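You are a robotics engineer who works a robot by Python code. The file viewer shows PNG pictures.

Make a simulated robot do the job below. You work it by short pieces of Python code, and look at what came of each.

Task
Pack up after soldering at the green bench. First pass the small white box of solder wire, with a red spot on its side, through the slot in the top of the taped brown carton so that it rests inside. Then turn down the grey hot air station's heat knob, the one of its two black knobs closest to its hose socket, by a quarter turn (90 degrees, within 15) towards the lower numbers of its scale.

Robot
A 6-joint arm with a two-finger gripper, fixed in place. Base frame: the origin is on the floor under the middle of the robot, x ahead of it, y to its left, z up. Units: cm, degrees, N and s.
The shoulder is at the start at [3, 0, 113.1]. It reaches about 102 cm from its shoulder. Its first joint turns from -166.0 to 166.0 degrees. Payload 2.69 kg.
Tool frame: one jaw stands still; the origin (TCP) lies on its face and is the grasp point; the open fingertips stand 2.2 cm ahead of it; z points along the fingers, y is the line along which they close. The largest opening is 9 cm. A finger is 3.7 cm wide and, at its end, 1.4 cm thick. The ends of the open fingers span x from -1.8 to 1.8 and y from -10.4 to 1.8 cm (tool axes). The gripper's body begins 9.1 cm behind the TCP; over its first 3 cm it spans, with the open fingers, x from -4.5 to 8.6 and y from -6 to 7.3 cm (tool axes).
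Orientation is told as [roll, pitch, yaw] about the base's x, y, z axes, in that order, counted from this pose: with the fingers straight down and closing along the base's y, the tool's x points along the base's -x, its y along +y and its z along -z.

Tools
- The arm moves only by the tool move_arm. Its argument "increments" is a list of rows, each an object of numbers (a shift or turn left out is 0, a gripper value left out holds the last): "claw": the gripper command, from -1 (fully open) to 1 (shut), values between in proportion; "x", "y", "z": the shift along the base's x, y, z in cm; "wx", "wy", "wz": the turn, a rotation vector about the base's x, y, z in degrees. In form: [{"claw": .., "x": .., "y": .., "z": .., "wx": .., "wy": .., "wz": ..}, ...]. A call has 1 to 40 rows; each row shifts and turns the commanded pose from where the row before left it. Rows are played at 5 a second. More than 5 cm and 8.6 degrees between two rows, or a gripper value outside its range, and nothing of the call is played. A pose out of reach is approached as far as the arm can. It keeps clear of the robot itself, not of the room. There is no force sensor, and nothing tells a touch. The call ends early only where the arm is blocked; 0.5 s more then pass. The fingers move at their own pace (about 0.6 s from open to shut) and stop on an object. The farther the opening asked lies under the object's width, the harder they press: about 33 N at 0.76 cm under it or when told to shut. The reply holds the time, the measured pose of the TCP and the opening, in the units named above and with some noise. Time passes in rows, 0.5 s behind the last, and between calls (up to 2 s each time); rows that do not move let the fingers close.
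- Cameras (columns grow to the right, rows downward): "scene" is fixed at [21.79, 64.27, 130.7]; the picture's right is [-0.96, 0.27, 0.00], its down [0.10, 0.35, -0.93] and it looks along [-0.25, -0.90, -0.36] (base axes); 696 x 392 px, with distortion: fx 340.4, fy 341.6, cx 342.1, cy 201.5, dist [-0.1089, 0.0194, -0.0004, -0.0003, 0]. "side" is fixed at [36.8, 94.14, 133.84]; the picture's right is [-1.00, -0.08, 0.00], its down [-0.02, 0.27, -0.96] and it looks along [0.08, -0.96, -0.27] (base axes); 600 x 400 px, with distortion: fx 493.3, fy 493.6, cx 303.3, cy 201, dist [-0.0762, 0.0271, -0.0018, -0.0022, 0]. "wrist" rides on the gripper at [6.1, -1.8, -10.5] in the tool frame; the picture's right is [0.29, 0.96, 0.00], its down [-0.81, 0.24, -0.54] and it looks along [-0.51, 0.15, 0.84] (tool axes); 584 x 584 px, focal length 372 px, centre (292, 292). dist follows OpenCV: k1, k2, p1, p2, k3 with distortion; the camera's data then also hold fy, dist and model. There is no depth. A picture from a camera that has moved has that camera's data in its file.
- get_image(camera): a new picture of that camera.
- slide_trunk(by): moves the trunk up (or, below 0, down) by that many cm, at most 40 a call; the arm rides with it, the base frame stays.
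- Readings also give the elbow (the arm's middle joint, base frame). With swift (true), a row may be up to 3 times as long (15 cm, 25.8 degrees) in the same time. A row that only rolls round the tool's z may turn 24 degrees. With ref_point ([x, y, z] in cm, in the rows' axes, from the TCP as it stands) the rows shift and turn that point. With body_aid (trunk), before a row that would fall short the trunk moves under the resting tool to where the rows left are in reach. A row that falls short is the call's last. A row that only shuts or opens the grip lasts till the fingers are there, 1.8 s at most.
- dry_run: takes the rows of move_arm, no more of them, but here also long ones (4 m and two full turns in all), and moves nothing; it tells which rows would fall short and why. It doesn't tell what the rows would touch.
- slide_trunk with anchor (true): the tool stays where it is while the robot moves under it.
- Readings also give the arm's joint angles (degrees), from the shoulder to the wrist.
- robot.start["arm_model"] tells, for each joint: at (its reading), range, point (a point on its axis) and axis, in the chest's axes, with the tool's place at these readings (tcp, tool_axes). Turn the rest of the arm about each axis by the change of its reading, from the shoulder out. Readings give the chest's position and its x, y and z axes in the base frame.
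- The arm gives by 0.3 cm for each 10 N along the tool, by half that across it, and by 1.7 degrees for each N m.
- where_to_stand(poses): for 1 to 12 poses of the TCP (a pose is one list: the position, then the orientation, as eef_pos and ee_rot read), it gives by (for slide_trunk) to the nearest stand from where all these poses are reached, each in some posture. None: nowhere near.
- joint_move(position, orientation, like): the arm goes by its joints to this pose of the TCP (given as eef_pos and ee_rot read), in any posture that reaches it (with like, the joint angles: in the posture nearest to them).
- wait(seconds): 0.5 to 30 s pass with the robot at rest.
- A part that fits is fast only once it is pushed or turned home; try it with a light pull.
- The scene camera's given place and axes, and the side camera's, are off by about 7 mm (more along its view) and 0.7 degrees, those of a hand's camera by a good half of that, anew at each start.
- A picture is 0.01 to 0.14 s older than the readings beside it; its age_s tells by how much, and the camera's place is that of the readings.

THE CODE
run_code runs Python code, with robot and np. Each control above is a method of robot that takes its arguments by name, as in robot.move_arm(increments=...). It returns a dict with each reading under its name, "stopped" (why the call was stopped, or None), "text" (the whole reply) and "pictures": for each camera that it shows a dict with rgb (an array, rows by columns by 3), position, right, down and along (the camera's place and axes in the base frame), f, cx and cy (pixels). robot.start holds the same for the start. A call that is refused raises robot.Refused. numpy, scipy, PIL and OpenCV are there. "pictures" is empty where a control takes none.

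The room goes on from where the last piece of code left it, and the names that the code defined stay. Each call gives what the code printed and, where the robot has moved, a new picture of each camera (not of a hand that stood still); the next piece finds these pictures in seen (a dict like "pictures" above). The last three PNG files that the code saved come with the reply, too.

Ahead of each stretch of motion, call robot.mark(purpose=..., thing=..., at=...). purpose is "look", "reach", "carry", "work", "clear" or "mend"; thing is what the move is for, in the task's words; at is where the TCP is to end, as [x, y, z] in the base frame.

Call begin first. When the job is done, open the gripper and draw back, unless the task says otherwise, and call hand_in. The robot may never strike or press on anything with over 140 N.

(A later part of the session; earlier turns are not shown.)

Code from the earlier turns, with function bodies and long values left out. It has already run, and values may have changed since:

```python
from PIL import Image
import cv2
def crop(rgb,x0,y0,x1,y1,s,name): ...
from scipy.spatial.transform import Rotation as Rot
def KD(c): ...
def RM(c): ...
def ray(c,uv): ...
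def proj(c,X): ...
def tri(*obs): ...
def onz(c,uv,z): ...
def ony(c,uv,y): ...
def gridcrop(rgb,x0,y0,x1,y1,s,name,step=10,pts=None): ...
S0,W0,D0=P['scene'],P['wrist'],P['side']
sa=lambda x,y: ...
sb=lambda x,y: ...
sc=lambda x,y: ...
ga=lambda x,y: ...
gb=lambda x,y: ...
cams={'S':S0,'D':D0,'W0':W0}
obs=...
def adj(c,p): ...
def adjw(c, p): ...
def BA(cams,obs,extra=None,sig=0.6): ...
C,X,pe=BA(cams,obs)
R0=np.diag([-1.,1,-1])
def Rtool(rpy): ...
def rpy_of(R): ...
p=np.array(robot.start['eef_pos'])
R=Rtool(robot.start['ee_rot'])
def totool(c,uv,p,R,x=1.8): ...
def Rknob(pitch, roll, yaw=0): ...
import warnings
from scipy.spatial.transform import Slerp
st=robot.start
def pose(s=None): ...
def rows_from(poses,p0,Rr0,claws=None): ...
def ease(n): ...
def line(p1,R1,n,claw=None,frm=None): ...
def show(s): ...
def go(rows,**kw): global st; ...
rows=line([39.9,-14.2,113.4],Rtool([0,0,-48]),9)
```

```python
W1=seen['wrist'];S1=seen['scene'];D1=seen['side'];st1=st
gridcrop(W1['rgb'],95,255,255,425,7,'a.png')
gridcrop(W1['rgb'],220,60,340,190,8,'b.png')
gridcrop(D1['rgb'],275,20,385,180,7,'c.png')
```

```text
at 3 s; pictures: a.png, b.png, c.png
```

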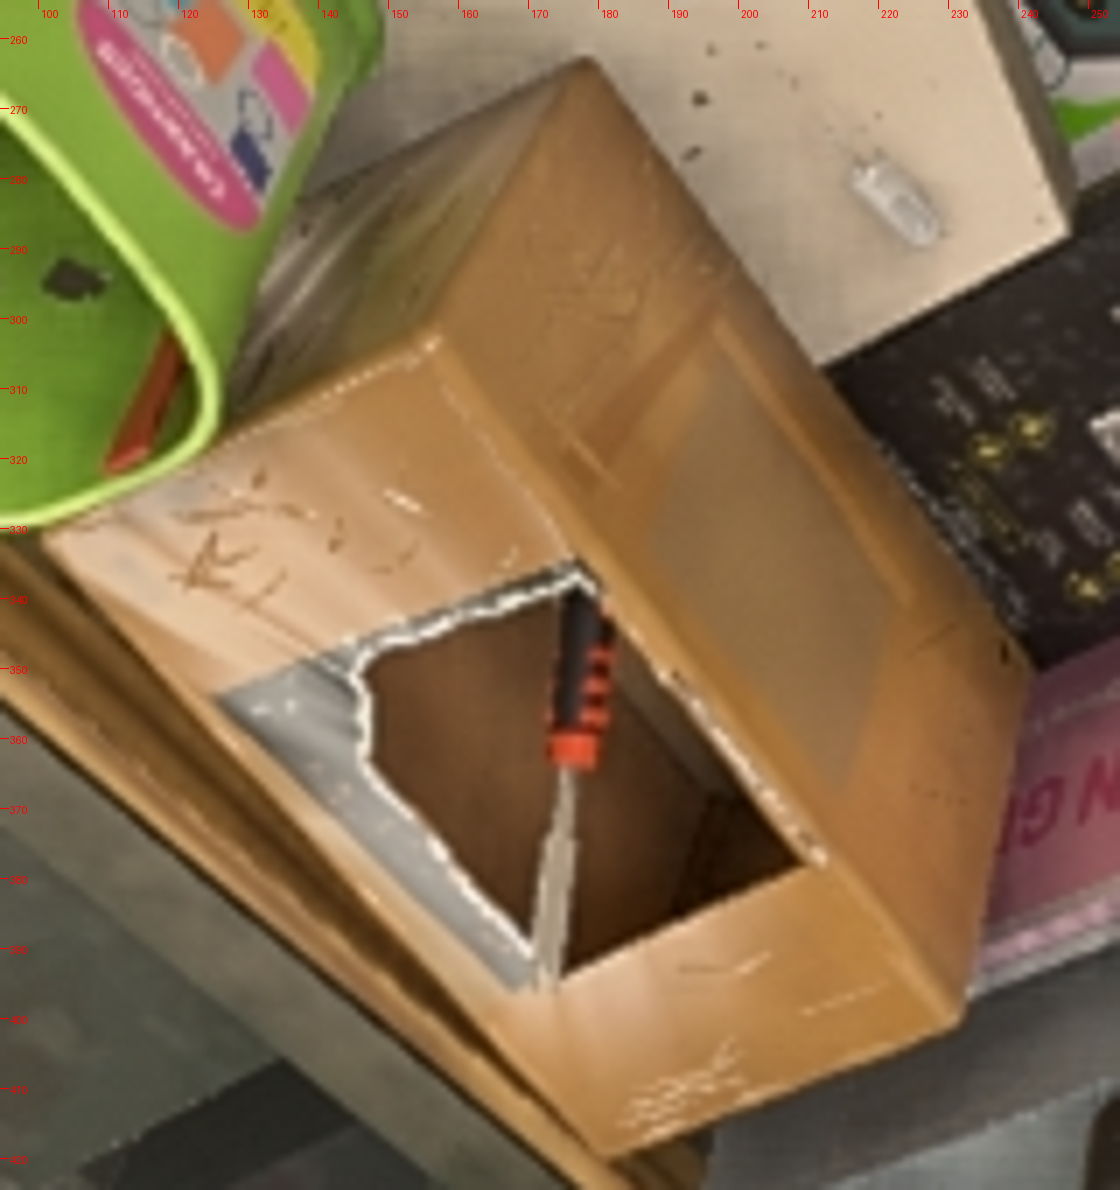

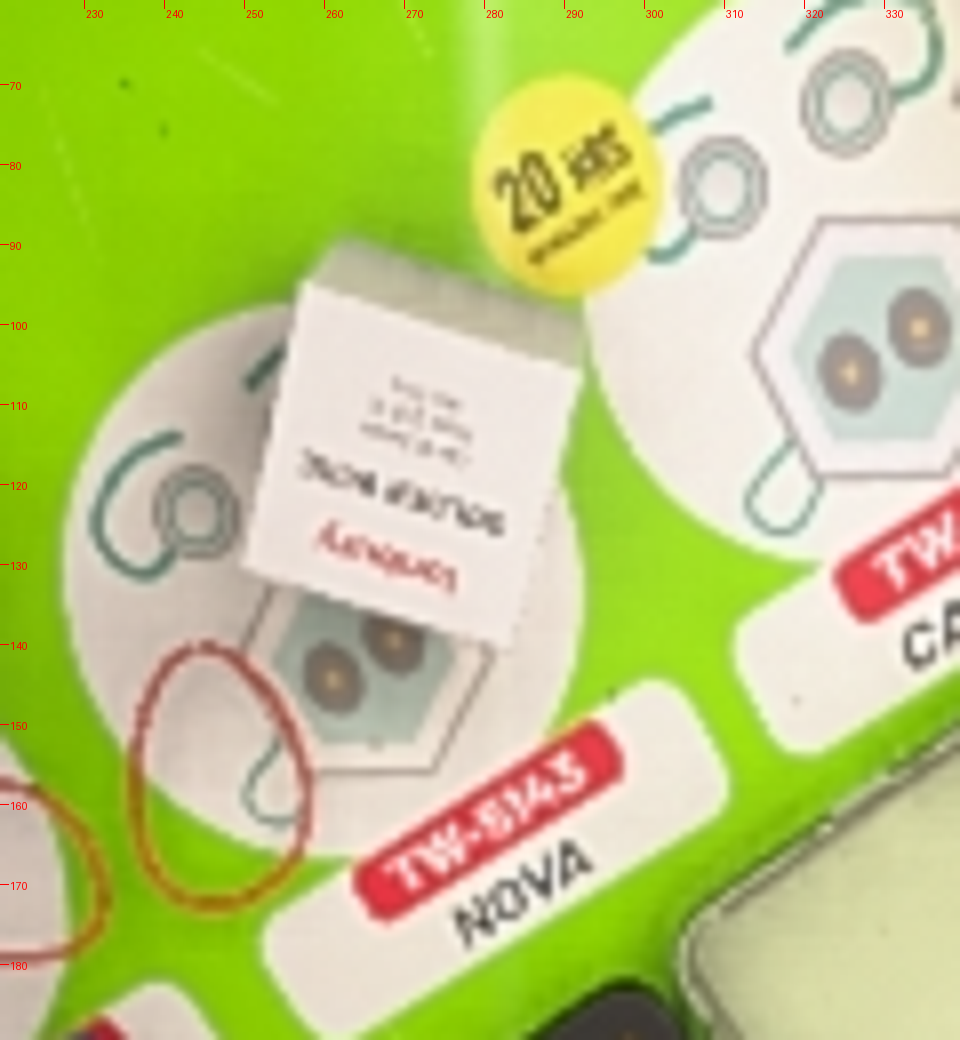

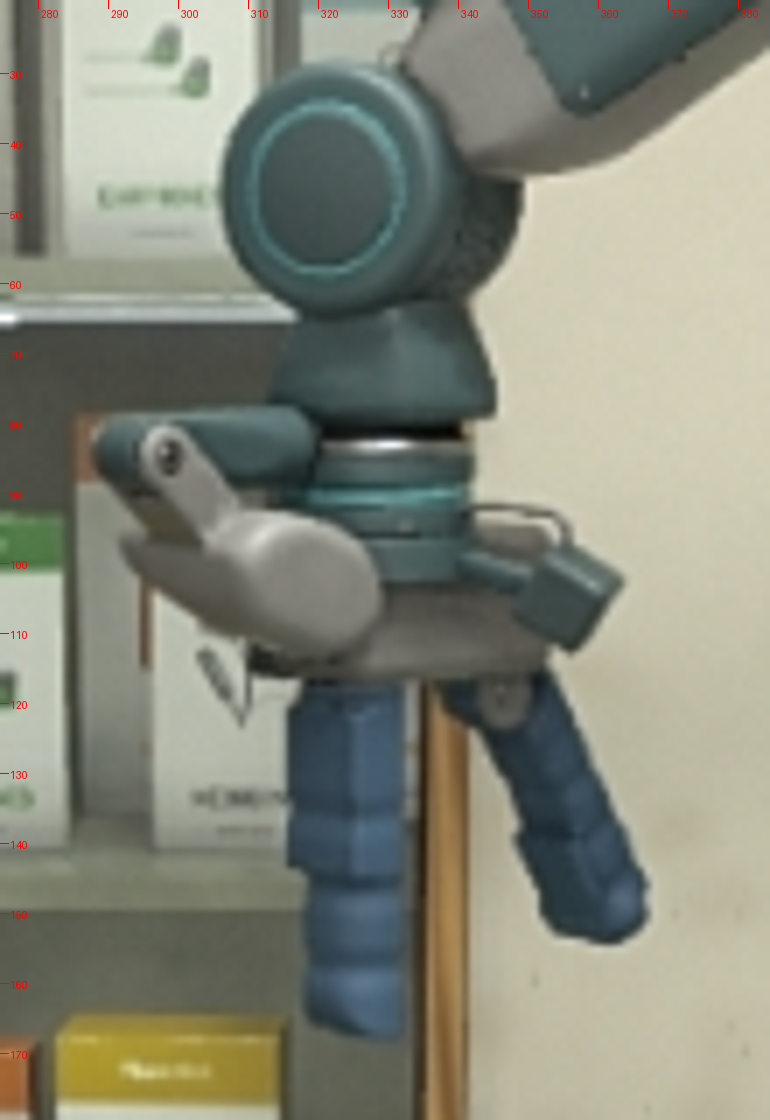

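```python
wa=lambda x,y:(95+x/7-.5,255+y/7-.5)
wb=lambda x,y:(220+x/8-.5,60+y/8-.5)
cams['W1']=W1
obs['20']['W1']=wb(567,185)
obs['btn']['W1']=wb(583,372); obs['btl']['W1']=wb(510,652); obs['btf']['W1']=wb(240,565); obs['btr']['W1']=wb(301,281)
obs['l5143']['W1']=wb(488,820)
obs['cFR']['W1']=wa(440,338); obs['cFRb']['W1']=wa(587,58); obs['cFL']['W1']=wa(965,1022); obs['cBL']['W1']=wa(605,1157)
obs['sFL']['W1']=wa(815,862); obs['sFR']['W1']=wa(578,575)
obs['cBR']={'W1':wa(42,540),'S':ga(680,138),'D':gb(640,138)}
obs['tip']={'W1':wa(545,990),'S':ga(313,168),'D':gb(267,133)}
obs['bkL']={'W1':wa(1070,233),'S':ga(388,613),'D':gb(332,592)}
obs['eye1']={'W1':wb(918,328),'W0':sc(412,247)}; obs['eye2']={'W1':wb(850,372),'W0':sc(455,260)}
obs['eye1'],obs['eye2']={'W1':wb(850,372),'W0':sc(412,247)},{'W1':wb(918,328),'W0':sc(455,260)}
obs['ear1']={'W1':wb(722,185),'W0':sc(398,117)}; obs['ear2']={'W1':wb(846,102),'W0':sc(476,138)}
for k in('sBL','sBR','l5153'): obs.pop(k)
C,X,pe=BA(cams,obs)
print(pe)
for n in X: print(n,X[n],[(proj(C[k],X[n])[0]-uv).round(1).tolist() for k,uv in obs[n].items()])
zt=np.mean([X[k][2] for k in('cFR','cFL','cBL','cBR')])
print(zt)
for uv in [(578,585),(470,618),(368,660),(370,765),(530,950),(560,978),(808,862),(680,690)]:
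    print(uv,onz(C['W1'],wa(*uv),zt))
```

```text
[-0.13  0.19 -0.01  0.28  0.34  0.13  0.08 -0.15 -0.01 -0.19 -0.36 -0.4
  0.25 -0.01 -0.01  0.    0.12  0.09]
20 [ 36.77 -12.27  76.41] [[-0.3, -0.2], [-0.2, 0.2], [0.2, -0.6], [0.1, 0.1]]
bbn [ 38.14 -12.77  76.74] [[0.2, -0.0], [-0.2, -0.0], [0.1, -0.0]]
btn [ 38.23 -12.89  83.78] [[-0.1, -0.2], [0.4, 0.4], [-0.2, 0.1], [0.3, 0.1]]
btl [ 40.46 -15.44  83.47] [[-0.8, 0.0], [-0.3, -0.2], [0.4, -0.3], [-0.7, -0.3]]
bbl [ 40.36 -15.08  76.94] [[0.2, 0.8], [0.1, -0.5], [-0.1, 0.2]]
btr [ 35.65 -15.29  83.75] [[0.6, -0.1], [-0.1, 0.0], [0.3, 0.3]]
btf [ 37.84 -17.76  83.58] [[0.2, 0.2], [-0.5, -0.2], [-0.1, -0.2]]
cov [45.76 -8.93 76.84] [[-0.1, 0.1], [0.7, 0.1], [-0.2, 0.6]]
l5143 [ 43.49 -17.76  76.46] [[0.1, 0.1], [-0.3, -0.0], [0.0, -0.5], [0.2, 0.1]]
B [ 52.97 -18.78  76.89] [[0.3, -0.1], [-0.4, -0.0], [0.2, -0.1]]
kh [ 76.04 -21.87  80.98] [[-0.0, -0.1], [0.0, 0.1]]
ka [ 70.87 -21.71  80.91] [[0.0, 0.1], [-0.0, -0.1]]
cFL [ 64.51 -38.45  89.02] [[-0.2, 0.2], [0.0, -0.2], [-0.2, -0.2]]
cFR [ 46.99 -36.13  89.07] [[-0.2, -0.4], [0.2, 0.4], [-0.0, 0.0]]
cFRb [ 47.13 -36.48  78.98] [[0.0, -0.0], [0.2, 0.1], [0.2, 0.3]]
cBL [ 64.26 -47.33  88.84] [[0.5, 0.1], [-0.1, 0.1], [0.3, 0.5]]
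sFL [ 59.45 -38.15  89.19] [[-0.2, 0.1], [0.1, -0.0], [-0.1, 0.0]]
sFR [ 52.   -37.54  88.98] [[0.2, -0.1], [-0.1, 0.1], [0.1, 0.0]]
pw [ 70.63 -22.04  86.94] [[-0.1, -0.1], [0.0, 0.1]]
bk [ 44.15 -26.86  79.24] [[-0.0, -0.1], [0.0, 0.1]]
cBR [ 46.7  -44.87  89.02] [[0.2, 0.5], [0.0, 0.1], [0.6, 0.1]]
tip [ 59.28 -44.59  89.25] [[-0.4, -0.9], [-0.4, 0.1], [-0.2, -0.5]]
bkL [ 55.38 -30.78  78.84] [[0.0, 0.2], [0.0, 0.2], [0.1, -0.1]]
eye1 [ 40.86 -10.01  76.36] [[-0.1, -0.1], [-0.0, 0.1]]
eye2 [40.86 -8.91 76.29] [[-0.1, -0.2], [-0.1, 0.2]]
ear1 [ 37.92 -10.42  76.38] [[0.2, 0.3], [0.1, -0.4]]
ear2 [37.86 -8.47 76.35] [[-0.2, -0.3], [-0.1, 0.3]]
88.98816520722178
(578, 585) [ 52.16 -37.69  88.99]
(470, 618) [ 51.75 -39.79  88.99]
(368, 660) [ 51.55 -41.98  88.99]
(370, 765) [ 53.44 -43.7   88.99]
(530, 950) [ 58.62 -44.43  88.99]
(560, 978) [ 59.52 -44.45  88.99]
(808, 862) [ 59.53 -38.42  88.99]
(680, 690) [ 54.96 -37.72  88.99]
at 3 s; pictures: none, as the robot has not moved
```

```python
def plane(c,a,b):
    o,d1=ray(c,a);_,d2=ray(c,b);n=np.cross(d1,d2);return o,n/np.linalg.norm(n)
def hit(c,uv,pl):
    o,d=ray(c,uv);return o+d*((pl[0]-o)@pl[1])/(d@pl[1])
for k,a,b in(('S',ga(313,168),ga(366,238)),('D',gb(267,133),gb(303,193))):
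    pl=plane(C[k],a,b)
    print(k,[hit(C['W1'],wa(*uv),pl) for uv in[(545,990),(568,770),(575,735),(586,595)]])
cb=np.array([X[k] for k in('btn','btl','btf','btr')])
for zz in (83.65,):
    q=np.array([onz(C['W1'],obs[k]['W1'],zz) for k in('btn','btl','btf','btr')]);print(q,q.mean(0))
    e=np.roll(q,-1,0)-q;print(np.linalg.norm(e,axis=1),np.degrees(np.arctan2(e[:,1],e[:,0])))
robot.mark(purpose='reach',thing='small white box of solder wire',at=[39.5,-14.1,83.4])
st=robot.slide_trunk(by=-20); show(st)
```

```text
S [array([ 59.16, -44.28,  89.64]), array([ 57.04, -43.05,  86.25]), array([ 56.66, -42.7 ,  85.79]), array([ 55.26, -42.02,  83.38])]
D [array([ 59.36, -44.57,  89.35]), array([ 57.1 , -43.13,  86.15]), array([ 56.73, -42.79,  85.68]), array([ 55.22, -41.95,  83.48])]
[[ 38.22 -12.92  83.65]
 [ 40.49 -15.39  83.65]
 [ 37.86 -17.75  83.65]
 [ 35.62 -15.32  83.65]] [ 38.05 -15.34  83.65]
[3.35 3.54 3.3  3.53] [ -47.3  -138.12  132.52   42.66]
{'stopped': None, 'time_s': 6.1, 'eef_pos': [39.86, -14.38, 93.63], 'ee_rot': [0.0, -0.1, -48.0], 'finger_gap': 9.0, 'joint angles': [21.3, 1.8, 0.0, 119.4, 0.0, 58.5, 26.6], 'elbow': [8.11, -2.25, 133.51], 'trunk travel left (down, up)': [0.0, 54.0]}
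at 6 s; pictures: scene, wrist, side
```

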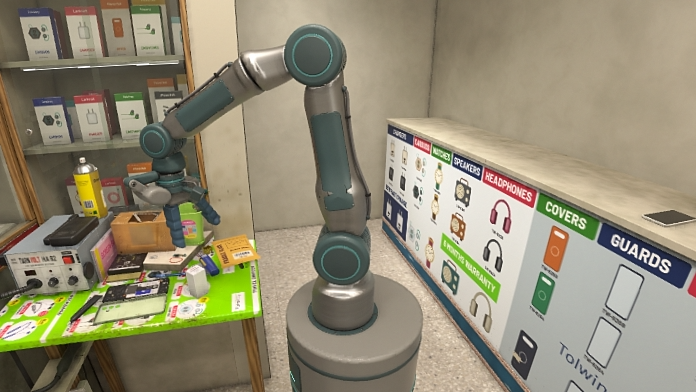

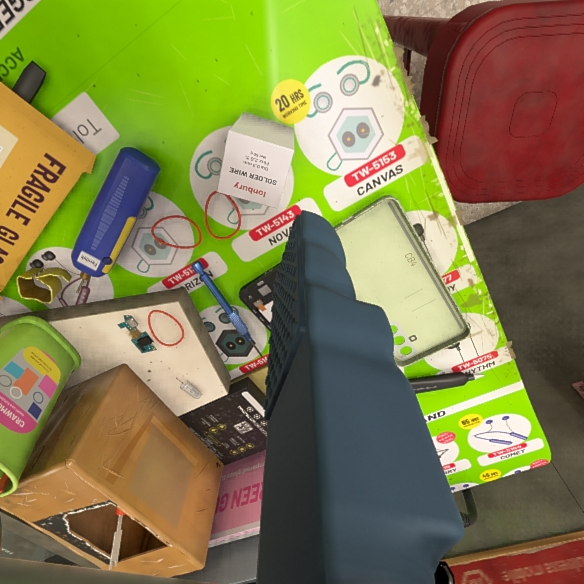

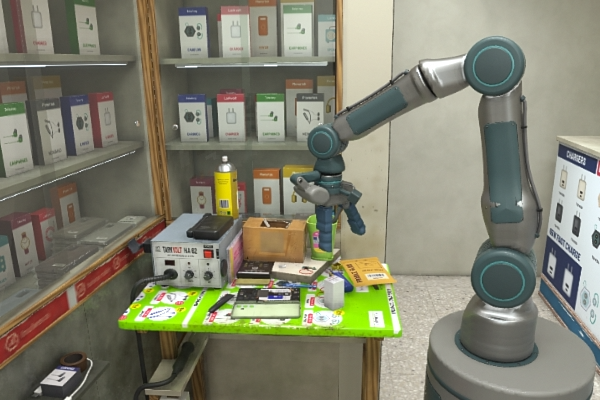

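```python
W2=seen['wrist'];S2=seen['scene'];D2=seen['side'];st2=st
gridcrop(W2['rgb'],0,355,235,584,5,'a.png',step=20)
gridcrop(W2['rgb'],200,70,390,230,6,'b.png')
gridcrop(W2['rgb'],55,485,185,580,9,'c.png')
```

```text
at 6 s; pictures: a.png, b.png, c.png
```

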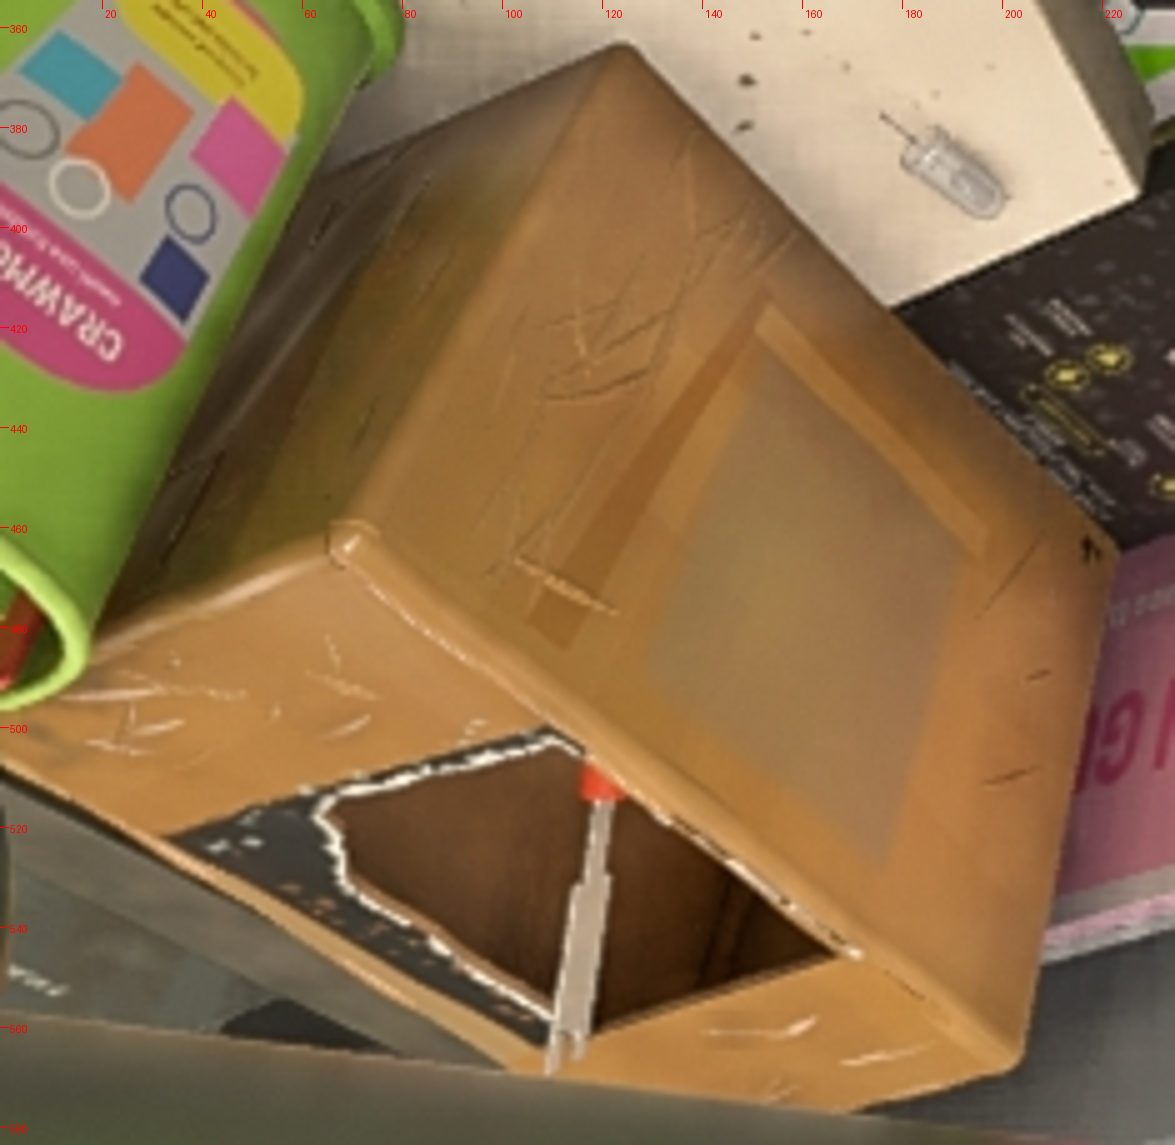

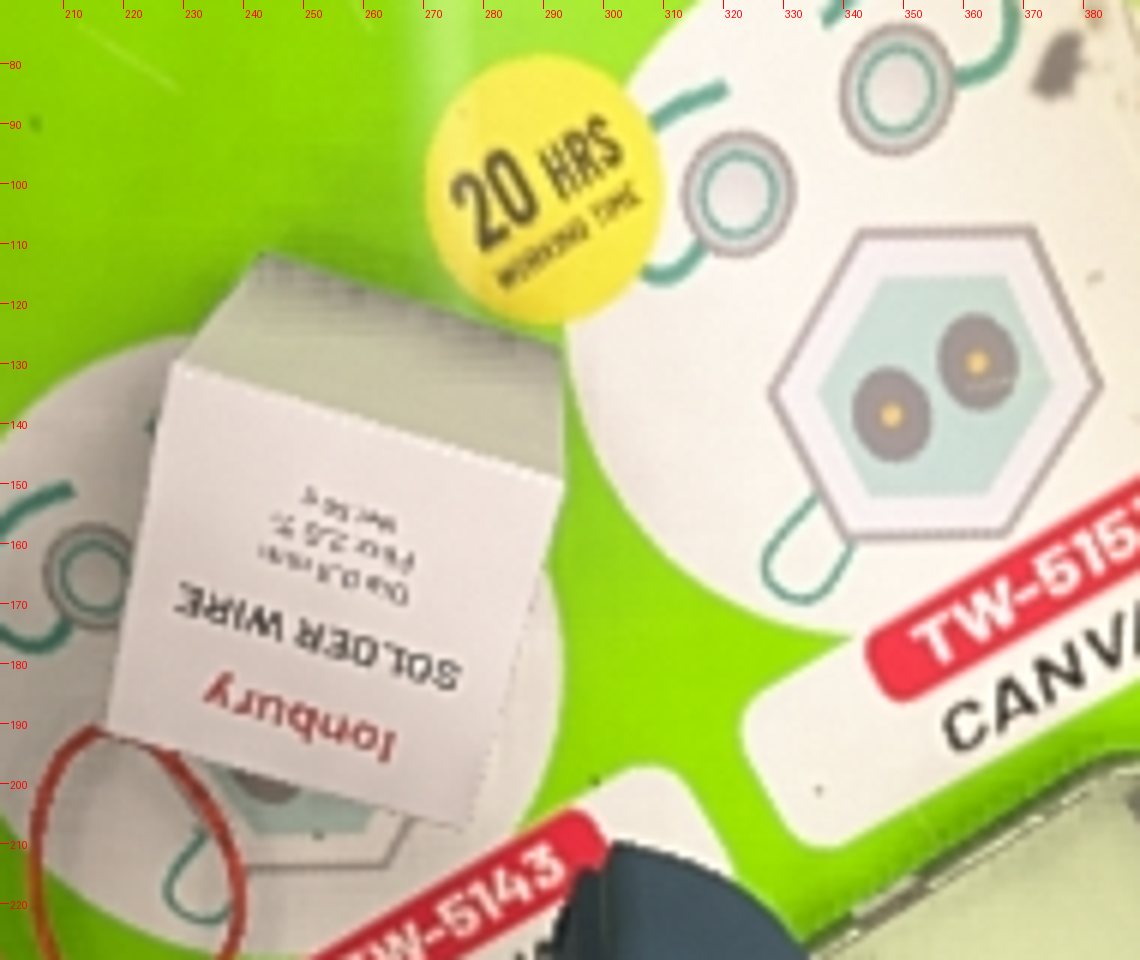

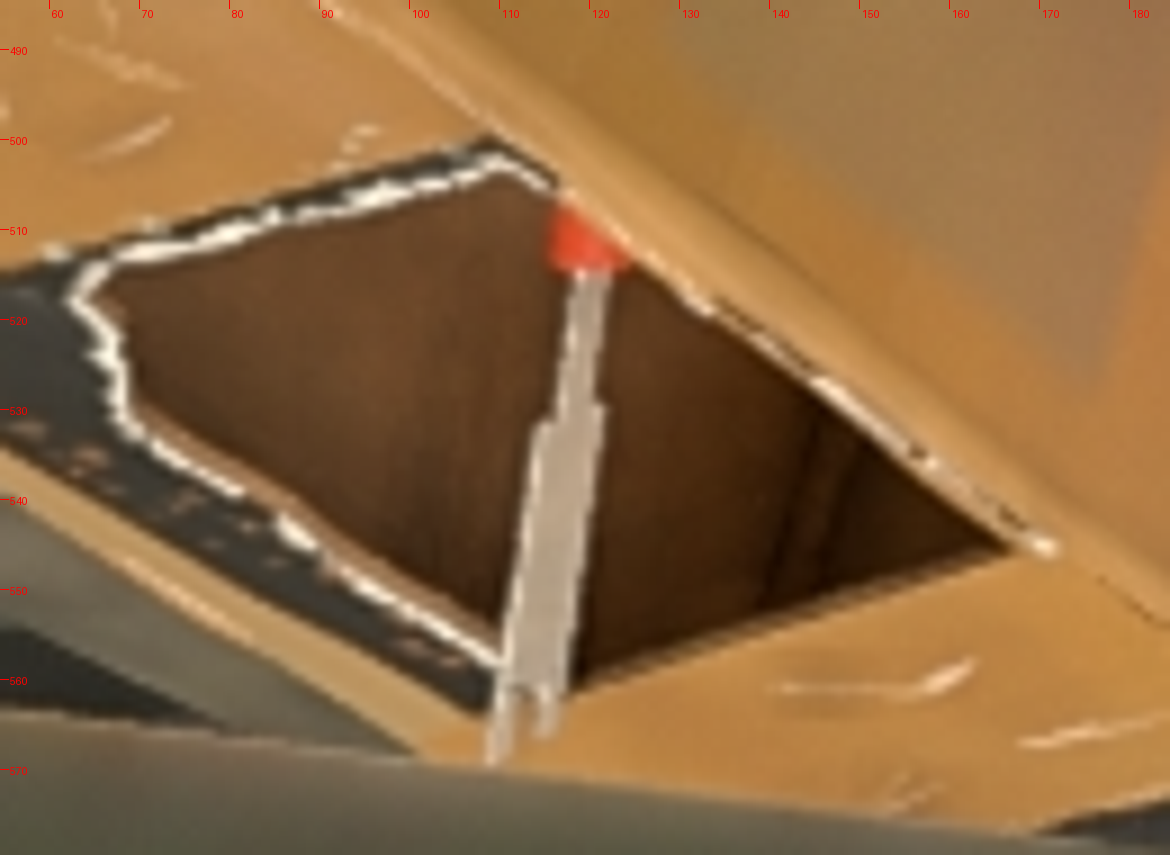

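```python
xa=lambda x,y:(x/5-.5,355+y/5-.5)
xb=lambda x,y:(200+x/6-.5,70+y/6-.5)
xc=lambda x,y:(55+x/9-.5,485+y/9-.5)
cams['W2']=W2
for k,uv in {'20':xb(544,188),'btn':xb(565,484),'btl':xb(465,830),'btf':xb(104,729),'btr':xb(171,361),'bbn':xb(562,348),'eye1':xb(891,415),'eye2':xb(977,362),'ear1':xb(739,194),'ear2':xb(897,89),
  'cFR':xa(348,535),'cFRb':xa(625,40),'cFL':xa(1025,1068),'bkL':xa(1142,195),'sFL':xc(1020,552),'sFR':xc(500,163),'tip':xc(520,740)}.items(): obs[k]['W2']=uv
obs['collar']={'W1':wa(570,768),'W2':xc(592,270)}
obs['s1']={'W1':wa(362,660),'W2':xc(85,280)}
obs['s2']={'W1':wa(367,768),'W2':xc(128,430)}
obs['s3']={'W1':wa(562,978),'W2':xc(575,692)}
obs['dot']={'W1':wa(700,98),'W2':xa(747,80)}
obs['arrow']={'W1':wa(1003,652),'W2':xa(1090,548),'S':ga(192,517),'D':gb(113,477)}
C,X,pe=BA(cams,obs)
print(pe)
for n in X: print(n,X[n],[(proj(C[k],X[n])[0]-uv).round(1).tolist() for k,uv in obs[n].items()])
def ortho(c,z,x0,x1,y0,y1,s=40):
    xs=np.arange(x0,x1,1/s);ys=np.arange(y1,y0,-1/s);G=np.stack(list(np.meshgrid(xs,ys))+[np.full((len(ys),len(xs)),z)],-1)
    uv=proj(c,G.reshape(-1,3)).reshape(len(ys),len(xs),2).astype(np.float32)
    im=cv2.remap(c['rgb'],uv[...,0],uv[...,1],cv2.INTER_CUBIC).copy()
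    for x in range(int(np.ceil(x0)),int(x1)+1):
        cv2.putText(im,str(x),(int((x-x0)*s)-8,12),0,.4,(0,255,255))
        for y in range(int(np.ceil(y0)),int(y1)+1): cv2.circle(im,(int((x-x0)*s),int((y1-y)*s)),1,(0,255,255),-1)
    for y in range(int(np.ceil(y0)),int(y1)+1): cv2.putText(im,str(y),(0,int((y1-y)*s)+4),0,.4,(0,255,255))
    return im
zt=np.mean([X[k][2] for k in('sFR','sFL','s1','s2','s3')]);print(zt)
Image.fromarray(np.vstack([ortho(C[k],zt,45,66,-49,-35,45) for k in('W1','W2')])).save('a.png')
```

```text
[-0.11  0.31  0.    0.4   0.24  0.13  0.05 -0.    0.02 -0.08 -0.48 -0.35
  0.11  0.07  0.07 -0.05  0.25  0.15]
20 [ 36.92 -12.3   76.09] [[-0.2, -0.2], [-0.0, 0.2], [0.4, -0.9], [0.1, -0.0], [0.1, 0.4]]
bbn [ 38.37 -12.94  76.32] [[0.1, 0.0], [-0.4, 0.1], [-0.5, 0.2], [0.1, -0.4]]
btn [ 38.39 -12.97  83.48] [[-0.1, -0.3], [0.4, 0.4], [-0.1, -0.1], [0.1, 0.3], [0.1, 0.0]]
btl [ 40.65 -15.49  83.21] [[-0.9, -0.1], [-0.4, -0.4], [0.6, -0.1], [-0.3, -0.1], [-0.4, -0.2]]
bbl [ 40.55 -15.16  76.59] [[0.2, 0.7], [0.1, -0.5], [-0.1, 0.2]]
btr [ 35.79 -15.36  83.43] [[0.7, -0.1], [0.1, 0.0], [0.3, 0.2], [0.0, 0.1]]
btf [ 38.04 -17.85  83.26] [[0.1, 0.1], [-0.6, -0.3], [0.1, 0.3], [-0.2, -0.4]]
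cov [45.97 -8.97 76.52] [[-0.1, 0.1], [0.7, 0.1], [-0.2, 0.5]]
l5143 [ 43.69 -17.84  76.13] [[0.0, 0.0], [-0.3, -0.1], [0.1, -0.5], [0.2, 0.2]]
B [ 53.21 -18.85  76.57] [[0.3, -0.1], [-0.5, -0.0], [0.2, -0.1]]
kh [ 76.33 -21.93  80.72] [[-0.0, -0.1], [0.0, 0.1]]
ka [ 71.15 -21.78  80.64] [[0.0, 0.1], [-0.0, -0.1]]
cFL [ 64.8  -38.58  88.77] [[-0.4, 0.1], [-0.0, -0.4], [0.2, -0.5], [-0.4, -0.1]]
cFR [ 47.19 -36.58  88.52] [[0.0, -0.1], [0.3, 0.8], [-0.9, -0.4], [0.5, 0.7]]
cFRb [ 47.33 -36.63  78.52] [[0.1, 0.2], [0.3, 0.4], [0.4, -0.3], [-0.2, 1.0]]
cBL [ 64.58 -47.63  88.5 ] [[0.4, 0.0], [-0.1, 0.0], [0.2, 0.3]]
sFL [ 59.75 -38.5   88.79] [[-0.1, 0.1], [0.1, 0.1], [-0.6, -0.2], [0.3, 0.2]]
sFR [ 52.24 -37.77  88.68] [[0.1, -0.3], [-0.1, -0.1], [0.0, 0.0], [0.0, -0.2]]
pw [ 70.89 -22.12  86.69] [[-0.1, -0.1], [0.0, 0.1]]
bk [ 44.36 -27.02  78.87] [[-0.0, -0.1], [0.0, 0.1]]
cBR [ 46.93 -45.2   88.62] [[0.2, 0.5], [-0.0, 0.1], [0.6, 0.1]]
tip [ 59.5  -44.73  89.12] [[-0.3, -0.6], [-0.5, -0.3], [-0.2, -1.1], [0.1, -0.4]]
bkL [ 55.63 -30.9   78.47] [[0.1, -0.2], [0.0, 0.3], [0.1, -0.1], [-0.1, 0.3]]
eye1 [ 41.04 -10.03  76.11] [[-0.1, -0.0], [-0.0, 0.1], [0.0, -0.0]]
eye2 [41.04 -8.91 76.08] [[-0.0, -0.1], [-0.1, 0.3], [-0.1, -0.1]]
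ear1 [ 38.08 -10.45  76.09] [[0.1, 0.4], [0.2, -0.5], [0.1, 0.0]]
ear2 [38.05 -8.48 76.14] [[-0.0, -0.0], [-0.2, 0.4], [-0.1, -0.2]]
collar [ 57.25 -43.13  86.03] [[0.1, 0.0], [-0.1, -0.0]]
s1 [ 51.73 -42.33  88.67] [[-0.0, -0.0], [0.0, 0.0]]
s2 [ 53.7  -44.01  88.72] [[0.0, 0.0], [-0.0, -0.0]]
s3 [ 59.96 -44.76  88.57] [[0.3, 0.1], [-0.2, -0.1]]
dot [ 49.26 -35.45  78.37] [[0.1, 0.0], [-0.1, -0.0]]
arrow [ 63.83 -38.34  79.02] [[0.3, 0.0], [-0.2, 0.2], [0.1, 0.2], [0.0, 0.0]]
88.68586283151123
at 6 s; pictures: a.png
```

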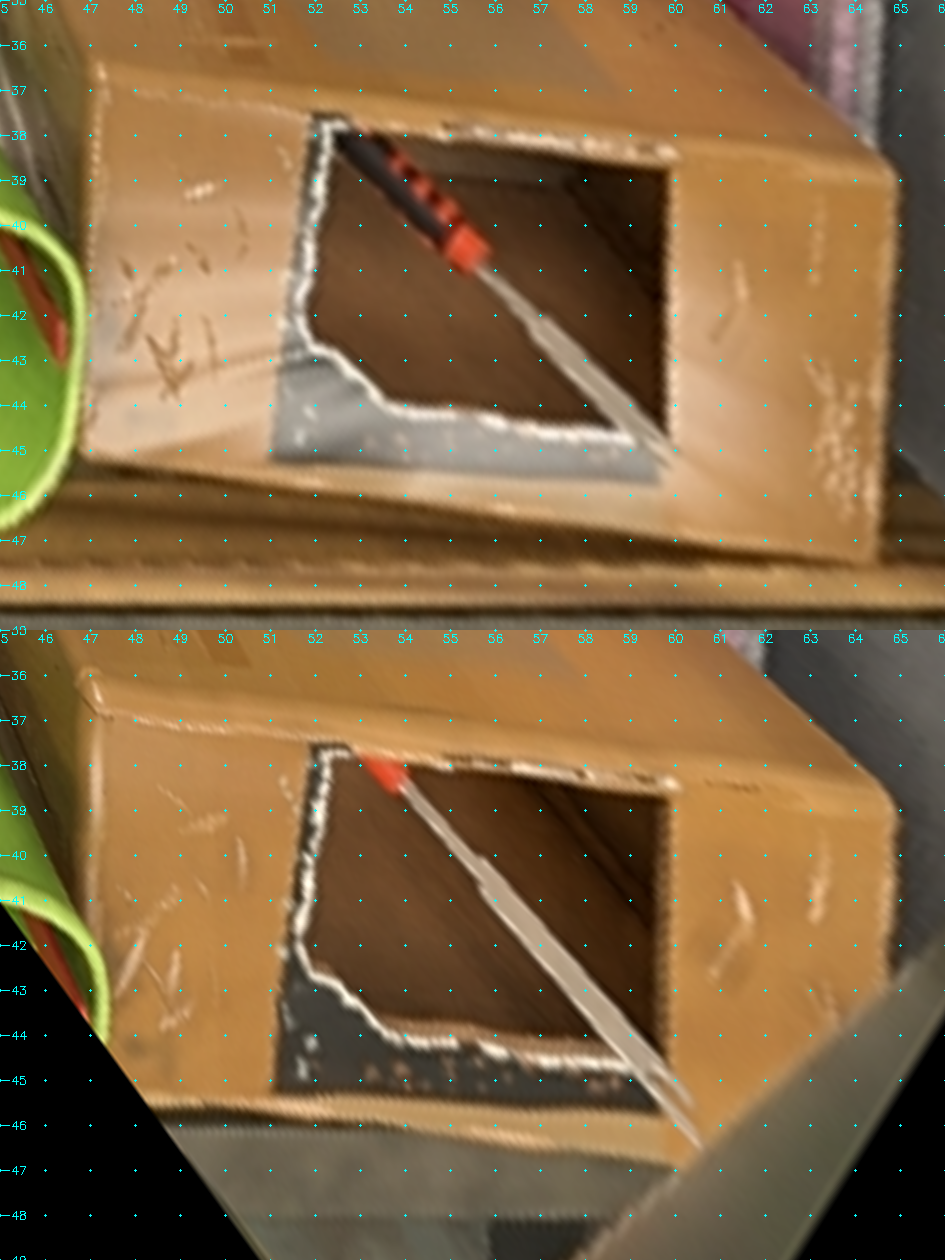

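```python
p1_,R1_=pose(st1);p2_,R2_=pose(st2)
CD=C['D'];CS=C['S']
dc=lambda x,y:(275+x/7-.5,20+y/7-.5)
for nm,uv,xx in[('pivot',(502,700),1.2),('tip in near',(605,943),1.85),('tip out',(648,905),1.85),('tip in far',(545,930),-1.85),('root out',(550,680),1.85),('fix tip near',(403,1037),1.85),('fix root in',(403,690),1.85),('pad top far',(515,840),-1.85)]:
    print(nm,totool(CD,dc(*uv),p1_,R1_,xx))
pts=[p1_+R1_@np.array(t) for t in[(1.85,0,2.2),(-1.85,0,2.2),(1.85,1.4,2.2),(-1.85,1.4,2.2),(1.85,0,-9.1),(1.85,-9,0),(-1.85,-9,0),(1.85,-10.4,0)]]
gridcrop(D1['rgb'],280,70,380,175,10,'a.png',pts=proj(CD,pts))
gridcrop(S1['rgb'],95,55,220,175,9,'b.png',pts=proj(CS,pts))
```

```text
pivot [ 1.2  -4.48 -8.03]
tip in near [ 1.85 -8.64  0.18]
tip out [  1.85 -10.59  -0.87]
tip in far [-1.85 -9.41  0.34]
root out [ 1.85 -5.94 -8.61]
fix tip near [1.85 0.14 2.15]
fix root in [ 1.85  0.25 -8.73]
pad top far [-1.85 -7.96 -2.86]
at 6 s; pictures: a.png, b.png
```

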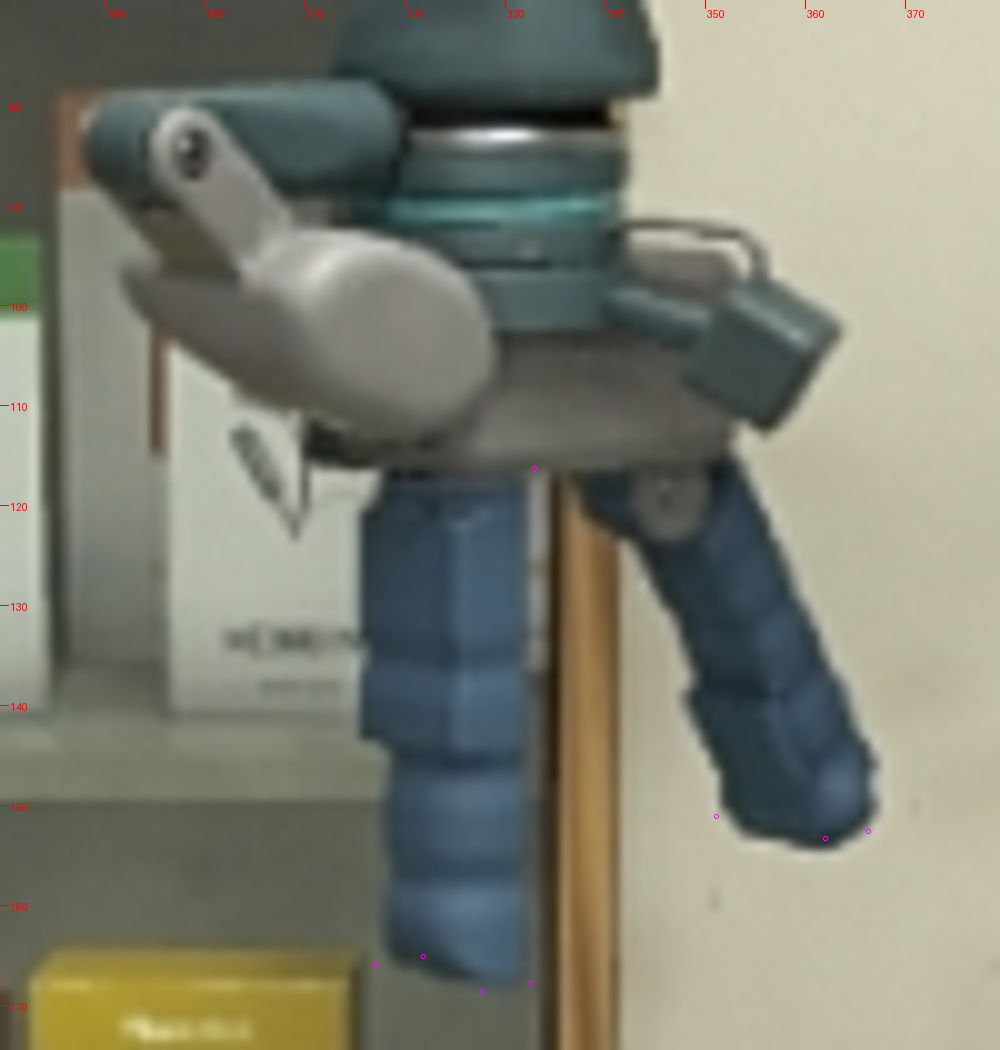

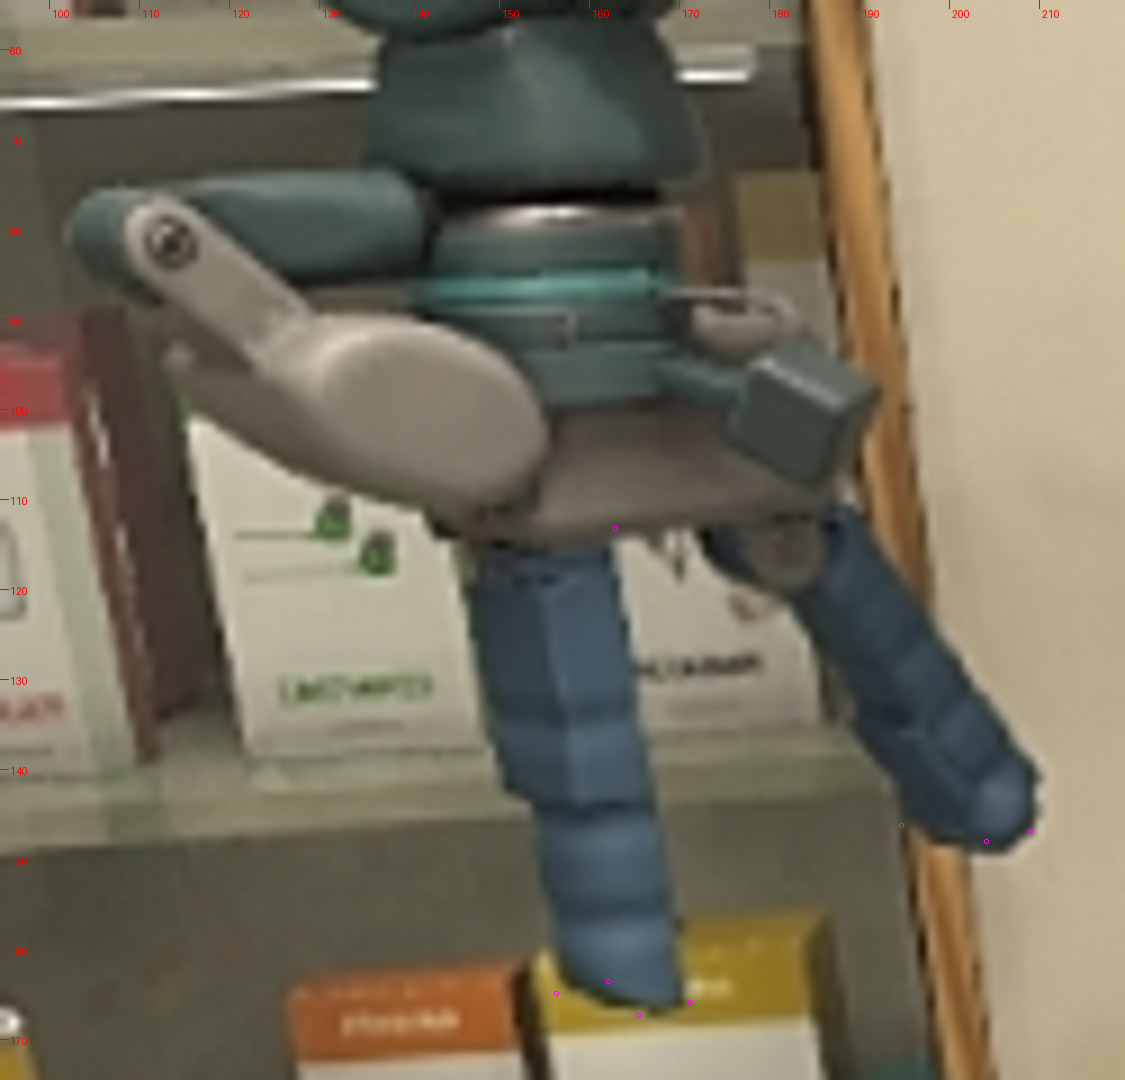

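```python
Rg=Rtool([0,0,-48]); face=(X['btn']+X['btl'])/2
pg=face+Rg[:,1]*0.5; pg[2]=83.55; print(pg)
robot.mark(purpose='reach',thing='small white box of solder wire',at=pg.round(2).tolist())
go(line(pg,Rg,6,claw=-0.1))
```

```text
[ 39.89 -13.9   83.55]
{'stopped': None, 'time_s': 7.6, 'eef_pos': [40.07, -13.87, 83.33], 'ee_rot': [0.0, 0.0, -48.0], 'finger_gap': 4.98, 'joint angles': [20.6, 10.4, 0.0, 127.4, 0.0, 42.1, 27.3], 'elbow': [13.55, -4.01, 132.24], 'trunk travel left (down, up)': [0.0, 54.0]}
at 8 s; pictures: scene, wrist, side
```

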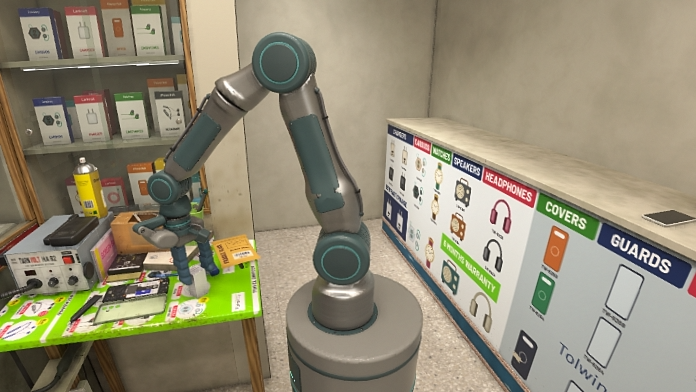

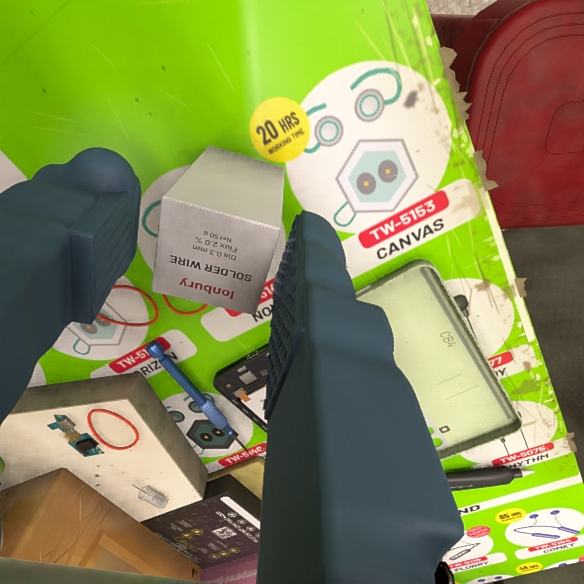

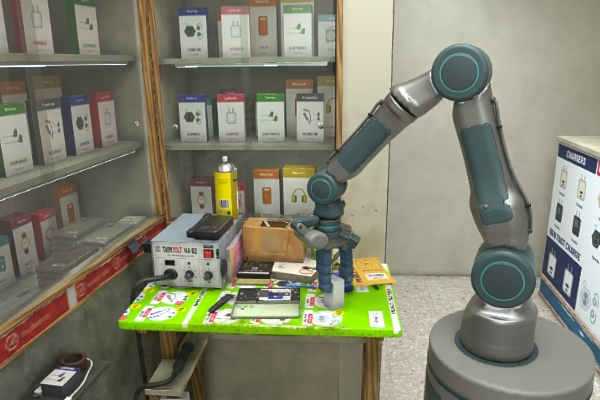

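```python
W3=seen['wrist'];st3=st
gridcrop(W3['rgb'],50,120,360,430,4,'a.png',step=20)
gridcrop(seen['side']['rgb'],285,200,385,320,9,'b.png')
c3=adjw(W3,pe[12:18])
print(proj(c3,[X[k] for k in('btn','btl','btf','btr','bbn','20','eye1','eye2')]))
```

```text
[[284.35 232.92]
 [257.74 314.86]
 [156.62 291.74]
 [166.49 200.5 ]
 [286.75 170.1 ]
 [281.99 132.78]
 [367.6  185.47]
 [388.99 173.05]]
at 8 s; pictures: a.png, b.png
```

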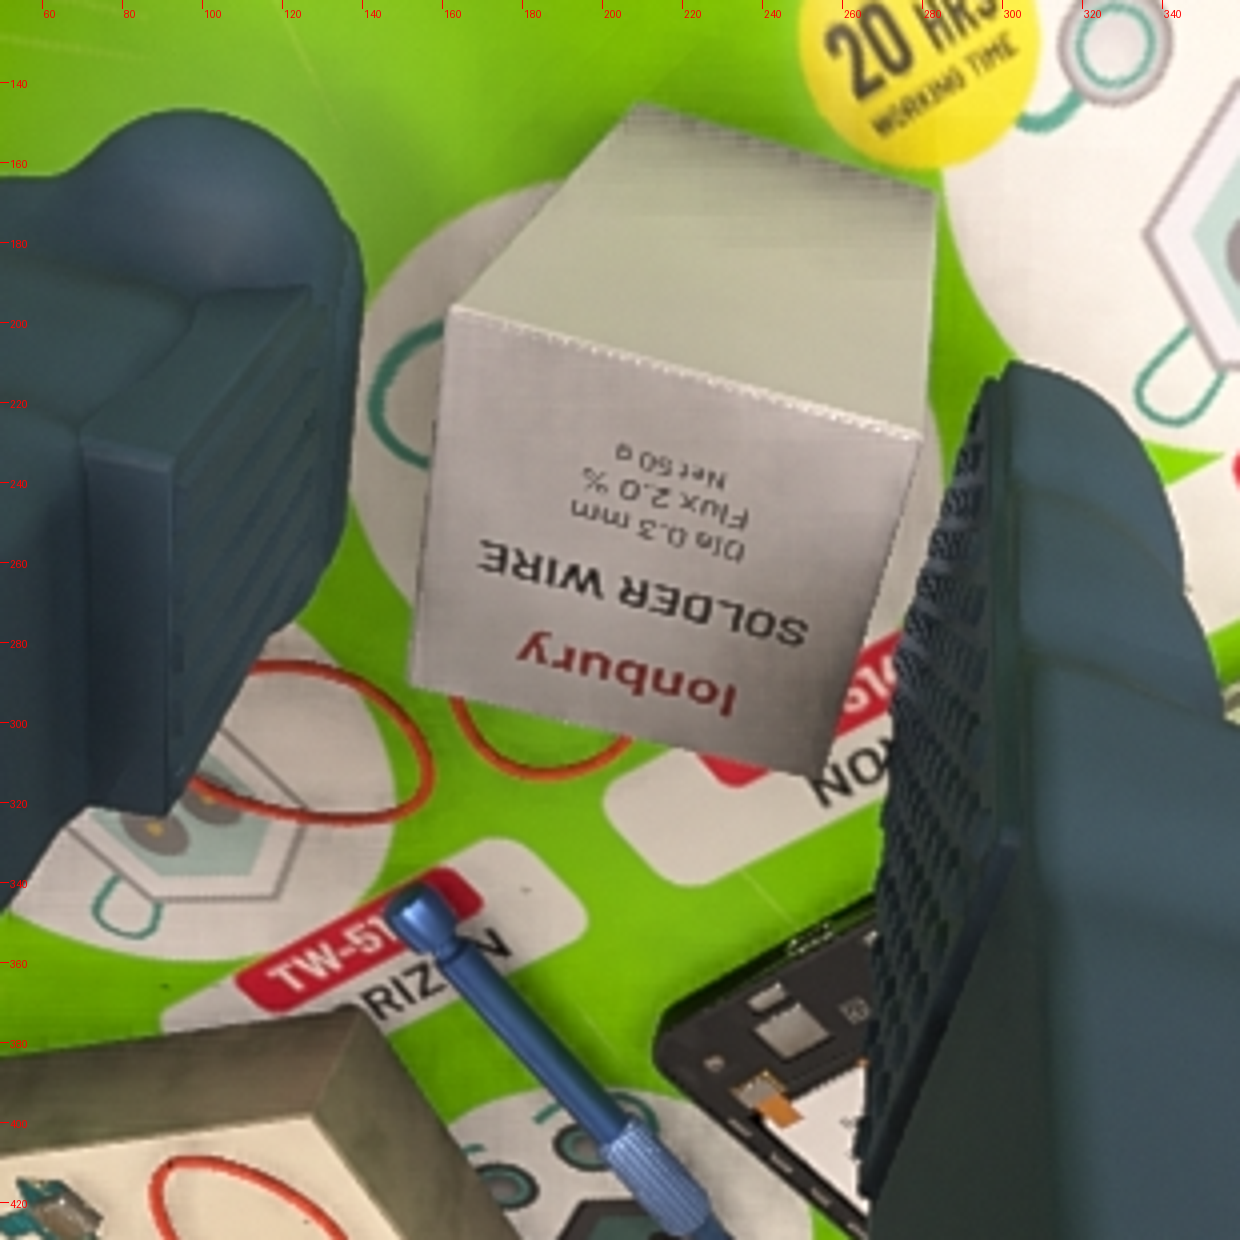

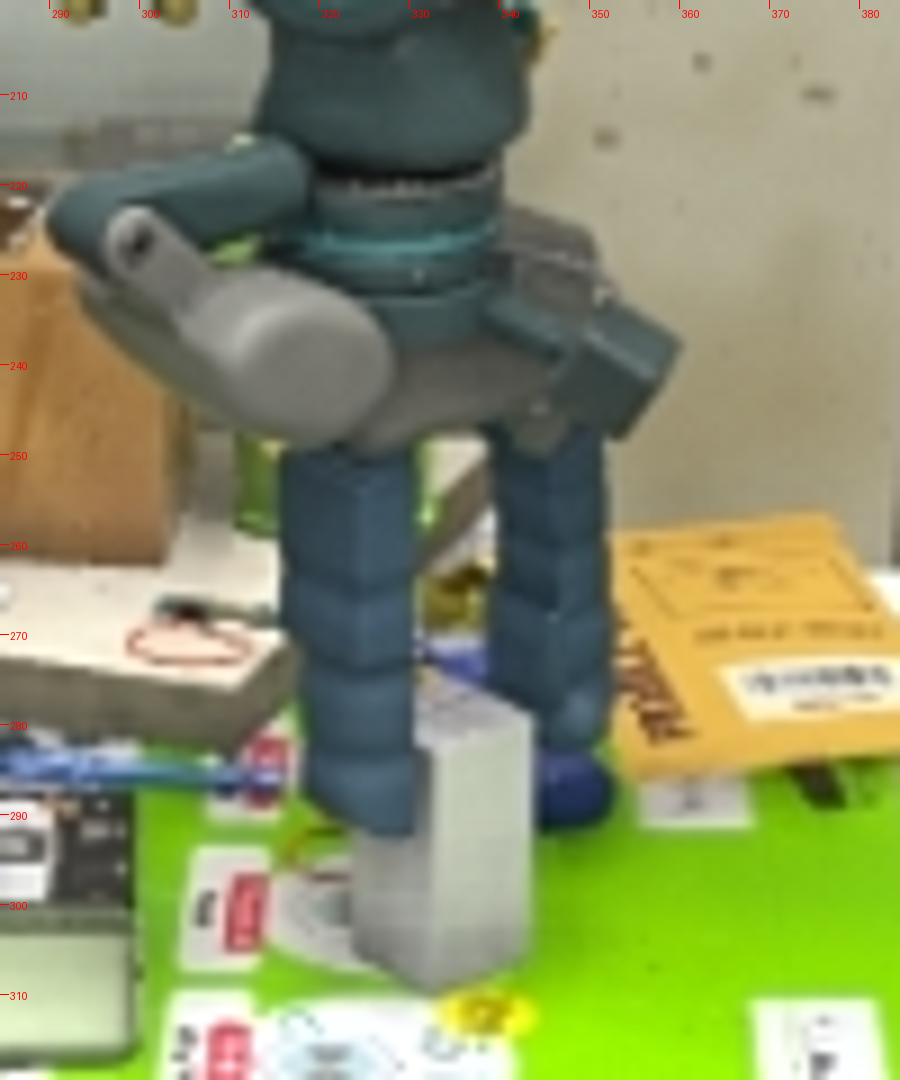

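```python
ya=lambda x,y:(50+x/4-.5,120+y/4-.5)
cams['W3']=W3
for k,uv in {'btn':ya(922,436),'btl':ya(820,778),'btf':ya(408,684),'btr':ya(452,305),'bbn':ya(938,190)}.items(): obs[k]['W3']=uv
obs['20']['W3']=ya(918,42); obs['ear1']['W3']=ya(1115,45)
obs['bbr']={'W3':ya(640,100),'W2':xb(265,250)}
C,X,pe=BA(cams,obs);print(pe)
p3,R3=pose(st3)
for k in('btn','btl','btf','btr','bbn','bbr'): print(k,X[k],R3.T@(X[k]-p3))
c3=adjw(W3,pe[12:18])
for nm,uv,xx in[('pad root near',(172,468),1.6),('pad root far',(168,812),-1.6),('pad tip near',(315,292),1.6),('pad tip far',(268,637),-1.6),('bulb',(362,260),1.5),('bulb far',(345,530),-1.5),('bulb end',(200,110),1.8),('fix pad near',(988,380),1.6),('fix pad root',(1012,840),1.6),('fix pad root far',(860,1190),-1.6)]:
    print(nm,totool(c3,ya(*uv),p3,R3,xx))
```

```text
[-0.09  0.26  0.02  0.41  0.34  0.15  0.07 -0.04  0.03 -0.08 -0.38 -0.34
  0.21  0.1   0.11  0.05  0.16  0.12]
btn [ 38.35 -12.96  83.45] [ 1.83 -0.67 -0.12]
btl [ 40.62 -15.46  83.29] [-1.54 -0.65  0.04]
btf [ 38.   -17.81  83.36] [-1.55 -4.17 -0.03]
btr [ 35.76 -15.32  83.4 ] [ 1.81 -4.18 -0.07]
bbn [ 38.3  -12.92  76.32] [ 1.89 -0.68  7.01]
bbr [ 35.75 -15.31  76.08] [ 1.82 -4.18  7.25]
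pad root near [ 1.6  -4.94 -2.85]
pad root far [-1.6  -5.25 -2.09]
pad tip near [ 1.6  -5.22  0.08]
pad tip far [-1.6  -5.47  0.26]
bulb [ 1.5  -5.25  1.18]
bulb far [-1.5  -5.48  2.09]
bulb end [ 1.8  -7.12  2.7 ]
fix pad near [ 1.6  -0.1   2.24]
fix pad root [ 1.6  -0.05 -4.42]
fix pad root far [-1.6  -0.06 -4.16]
at 8 s; pictures: none, as the robot has not moved
```

```python
d=-Rg[:,1]*0.56+np.array([0,0,-0.5])
robot.mark(purpose='reach',thing='small white box of solder wire',at=(p3+d).round(2).tolist())
go([dict(x=d[0],y=d[1],z=d[2]),dict(claw=0.1),dict(claw=0.45)])
```

```text
{'stopped': None, 'time_s': 8.7, 'eef_pos': [39.48, -14.28, 82.96], 'ee_rot': [0.1, 0.0, -48.0], 'finger_gap': 3.49, 'joint angles': [21.4, 10.4, 0.0, 128.2, 0.2, 41.3, 26.3], 'elbow': [13.27, -4.34, 131.98], 'trunk travel left (down, up)': [0.0, 54.0]}
at 9 s; pictures: scene, wrist, side
```

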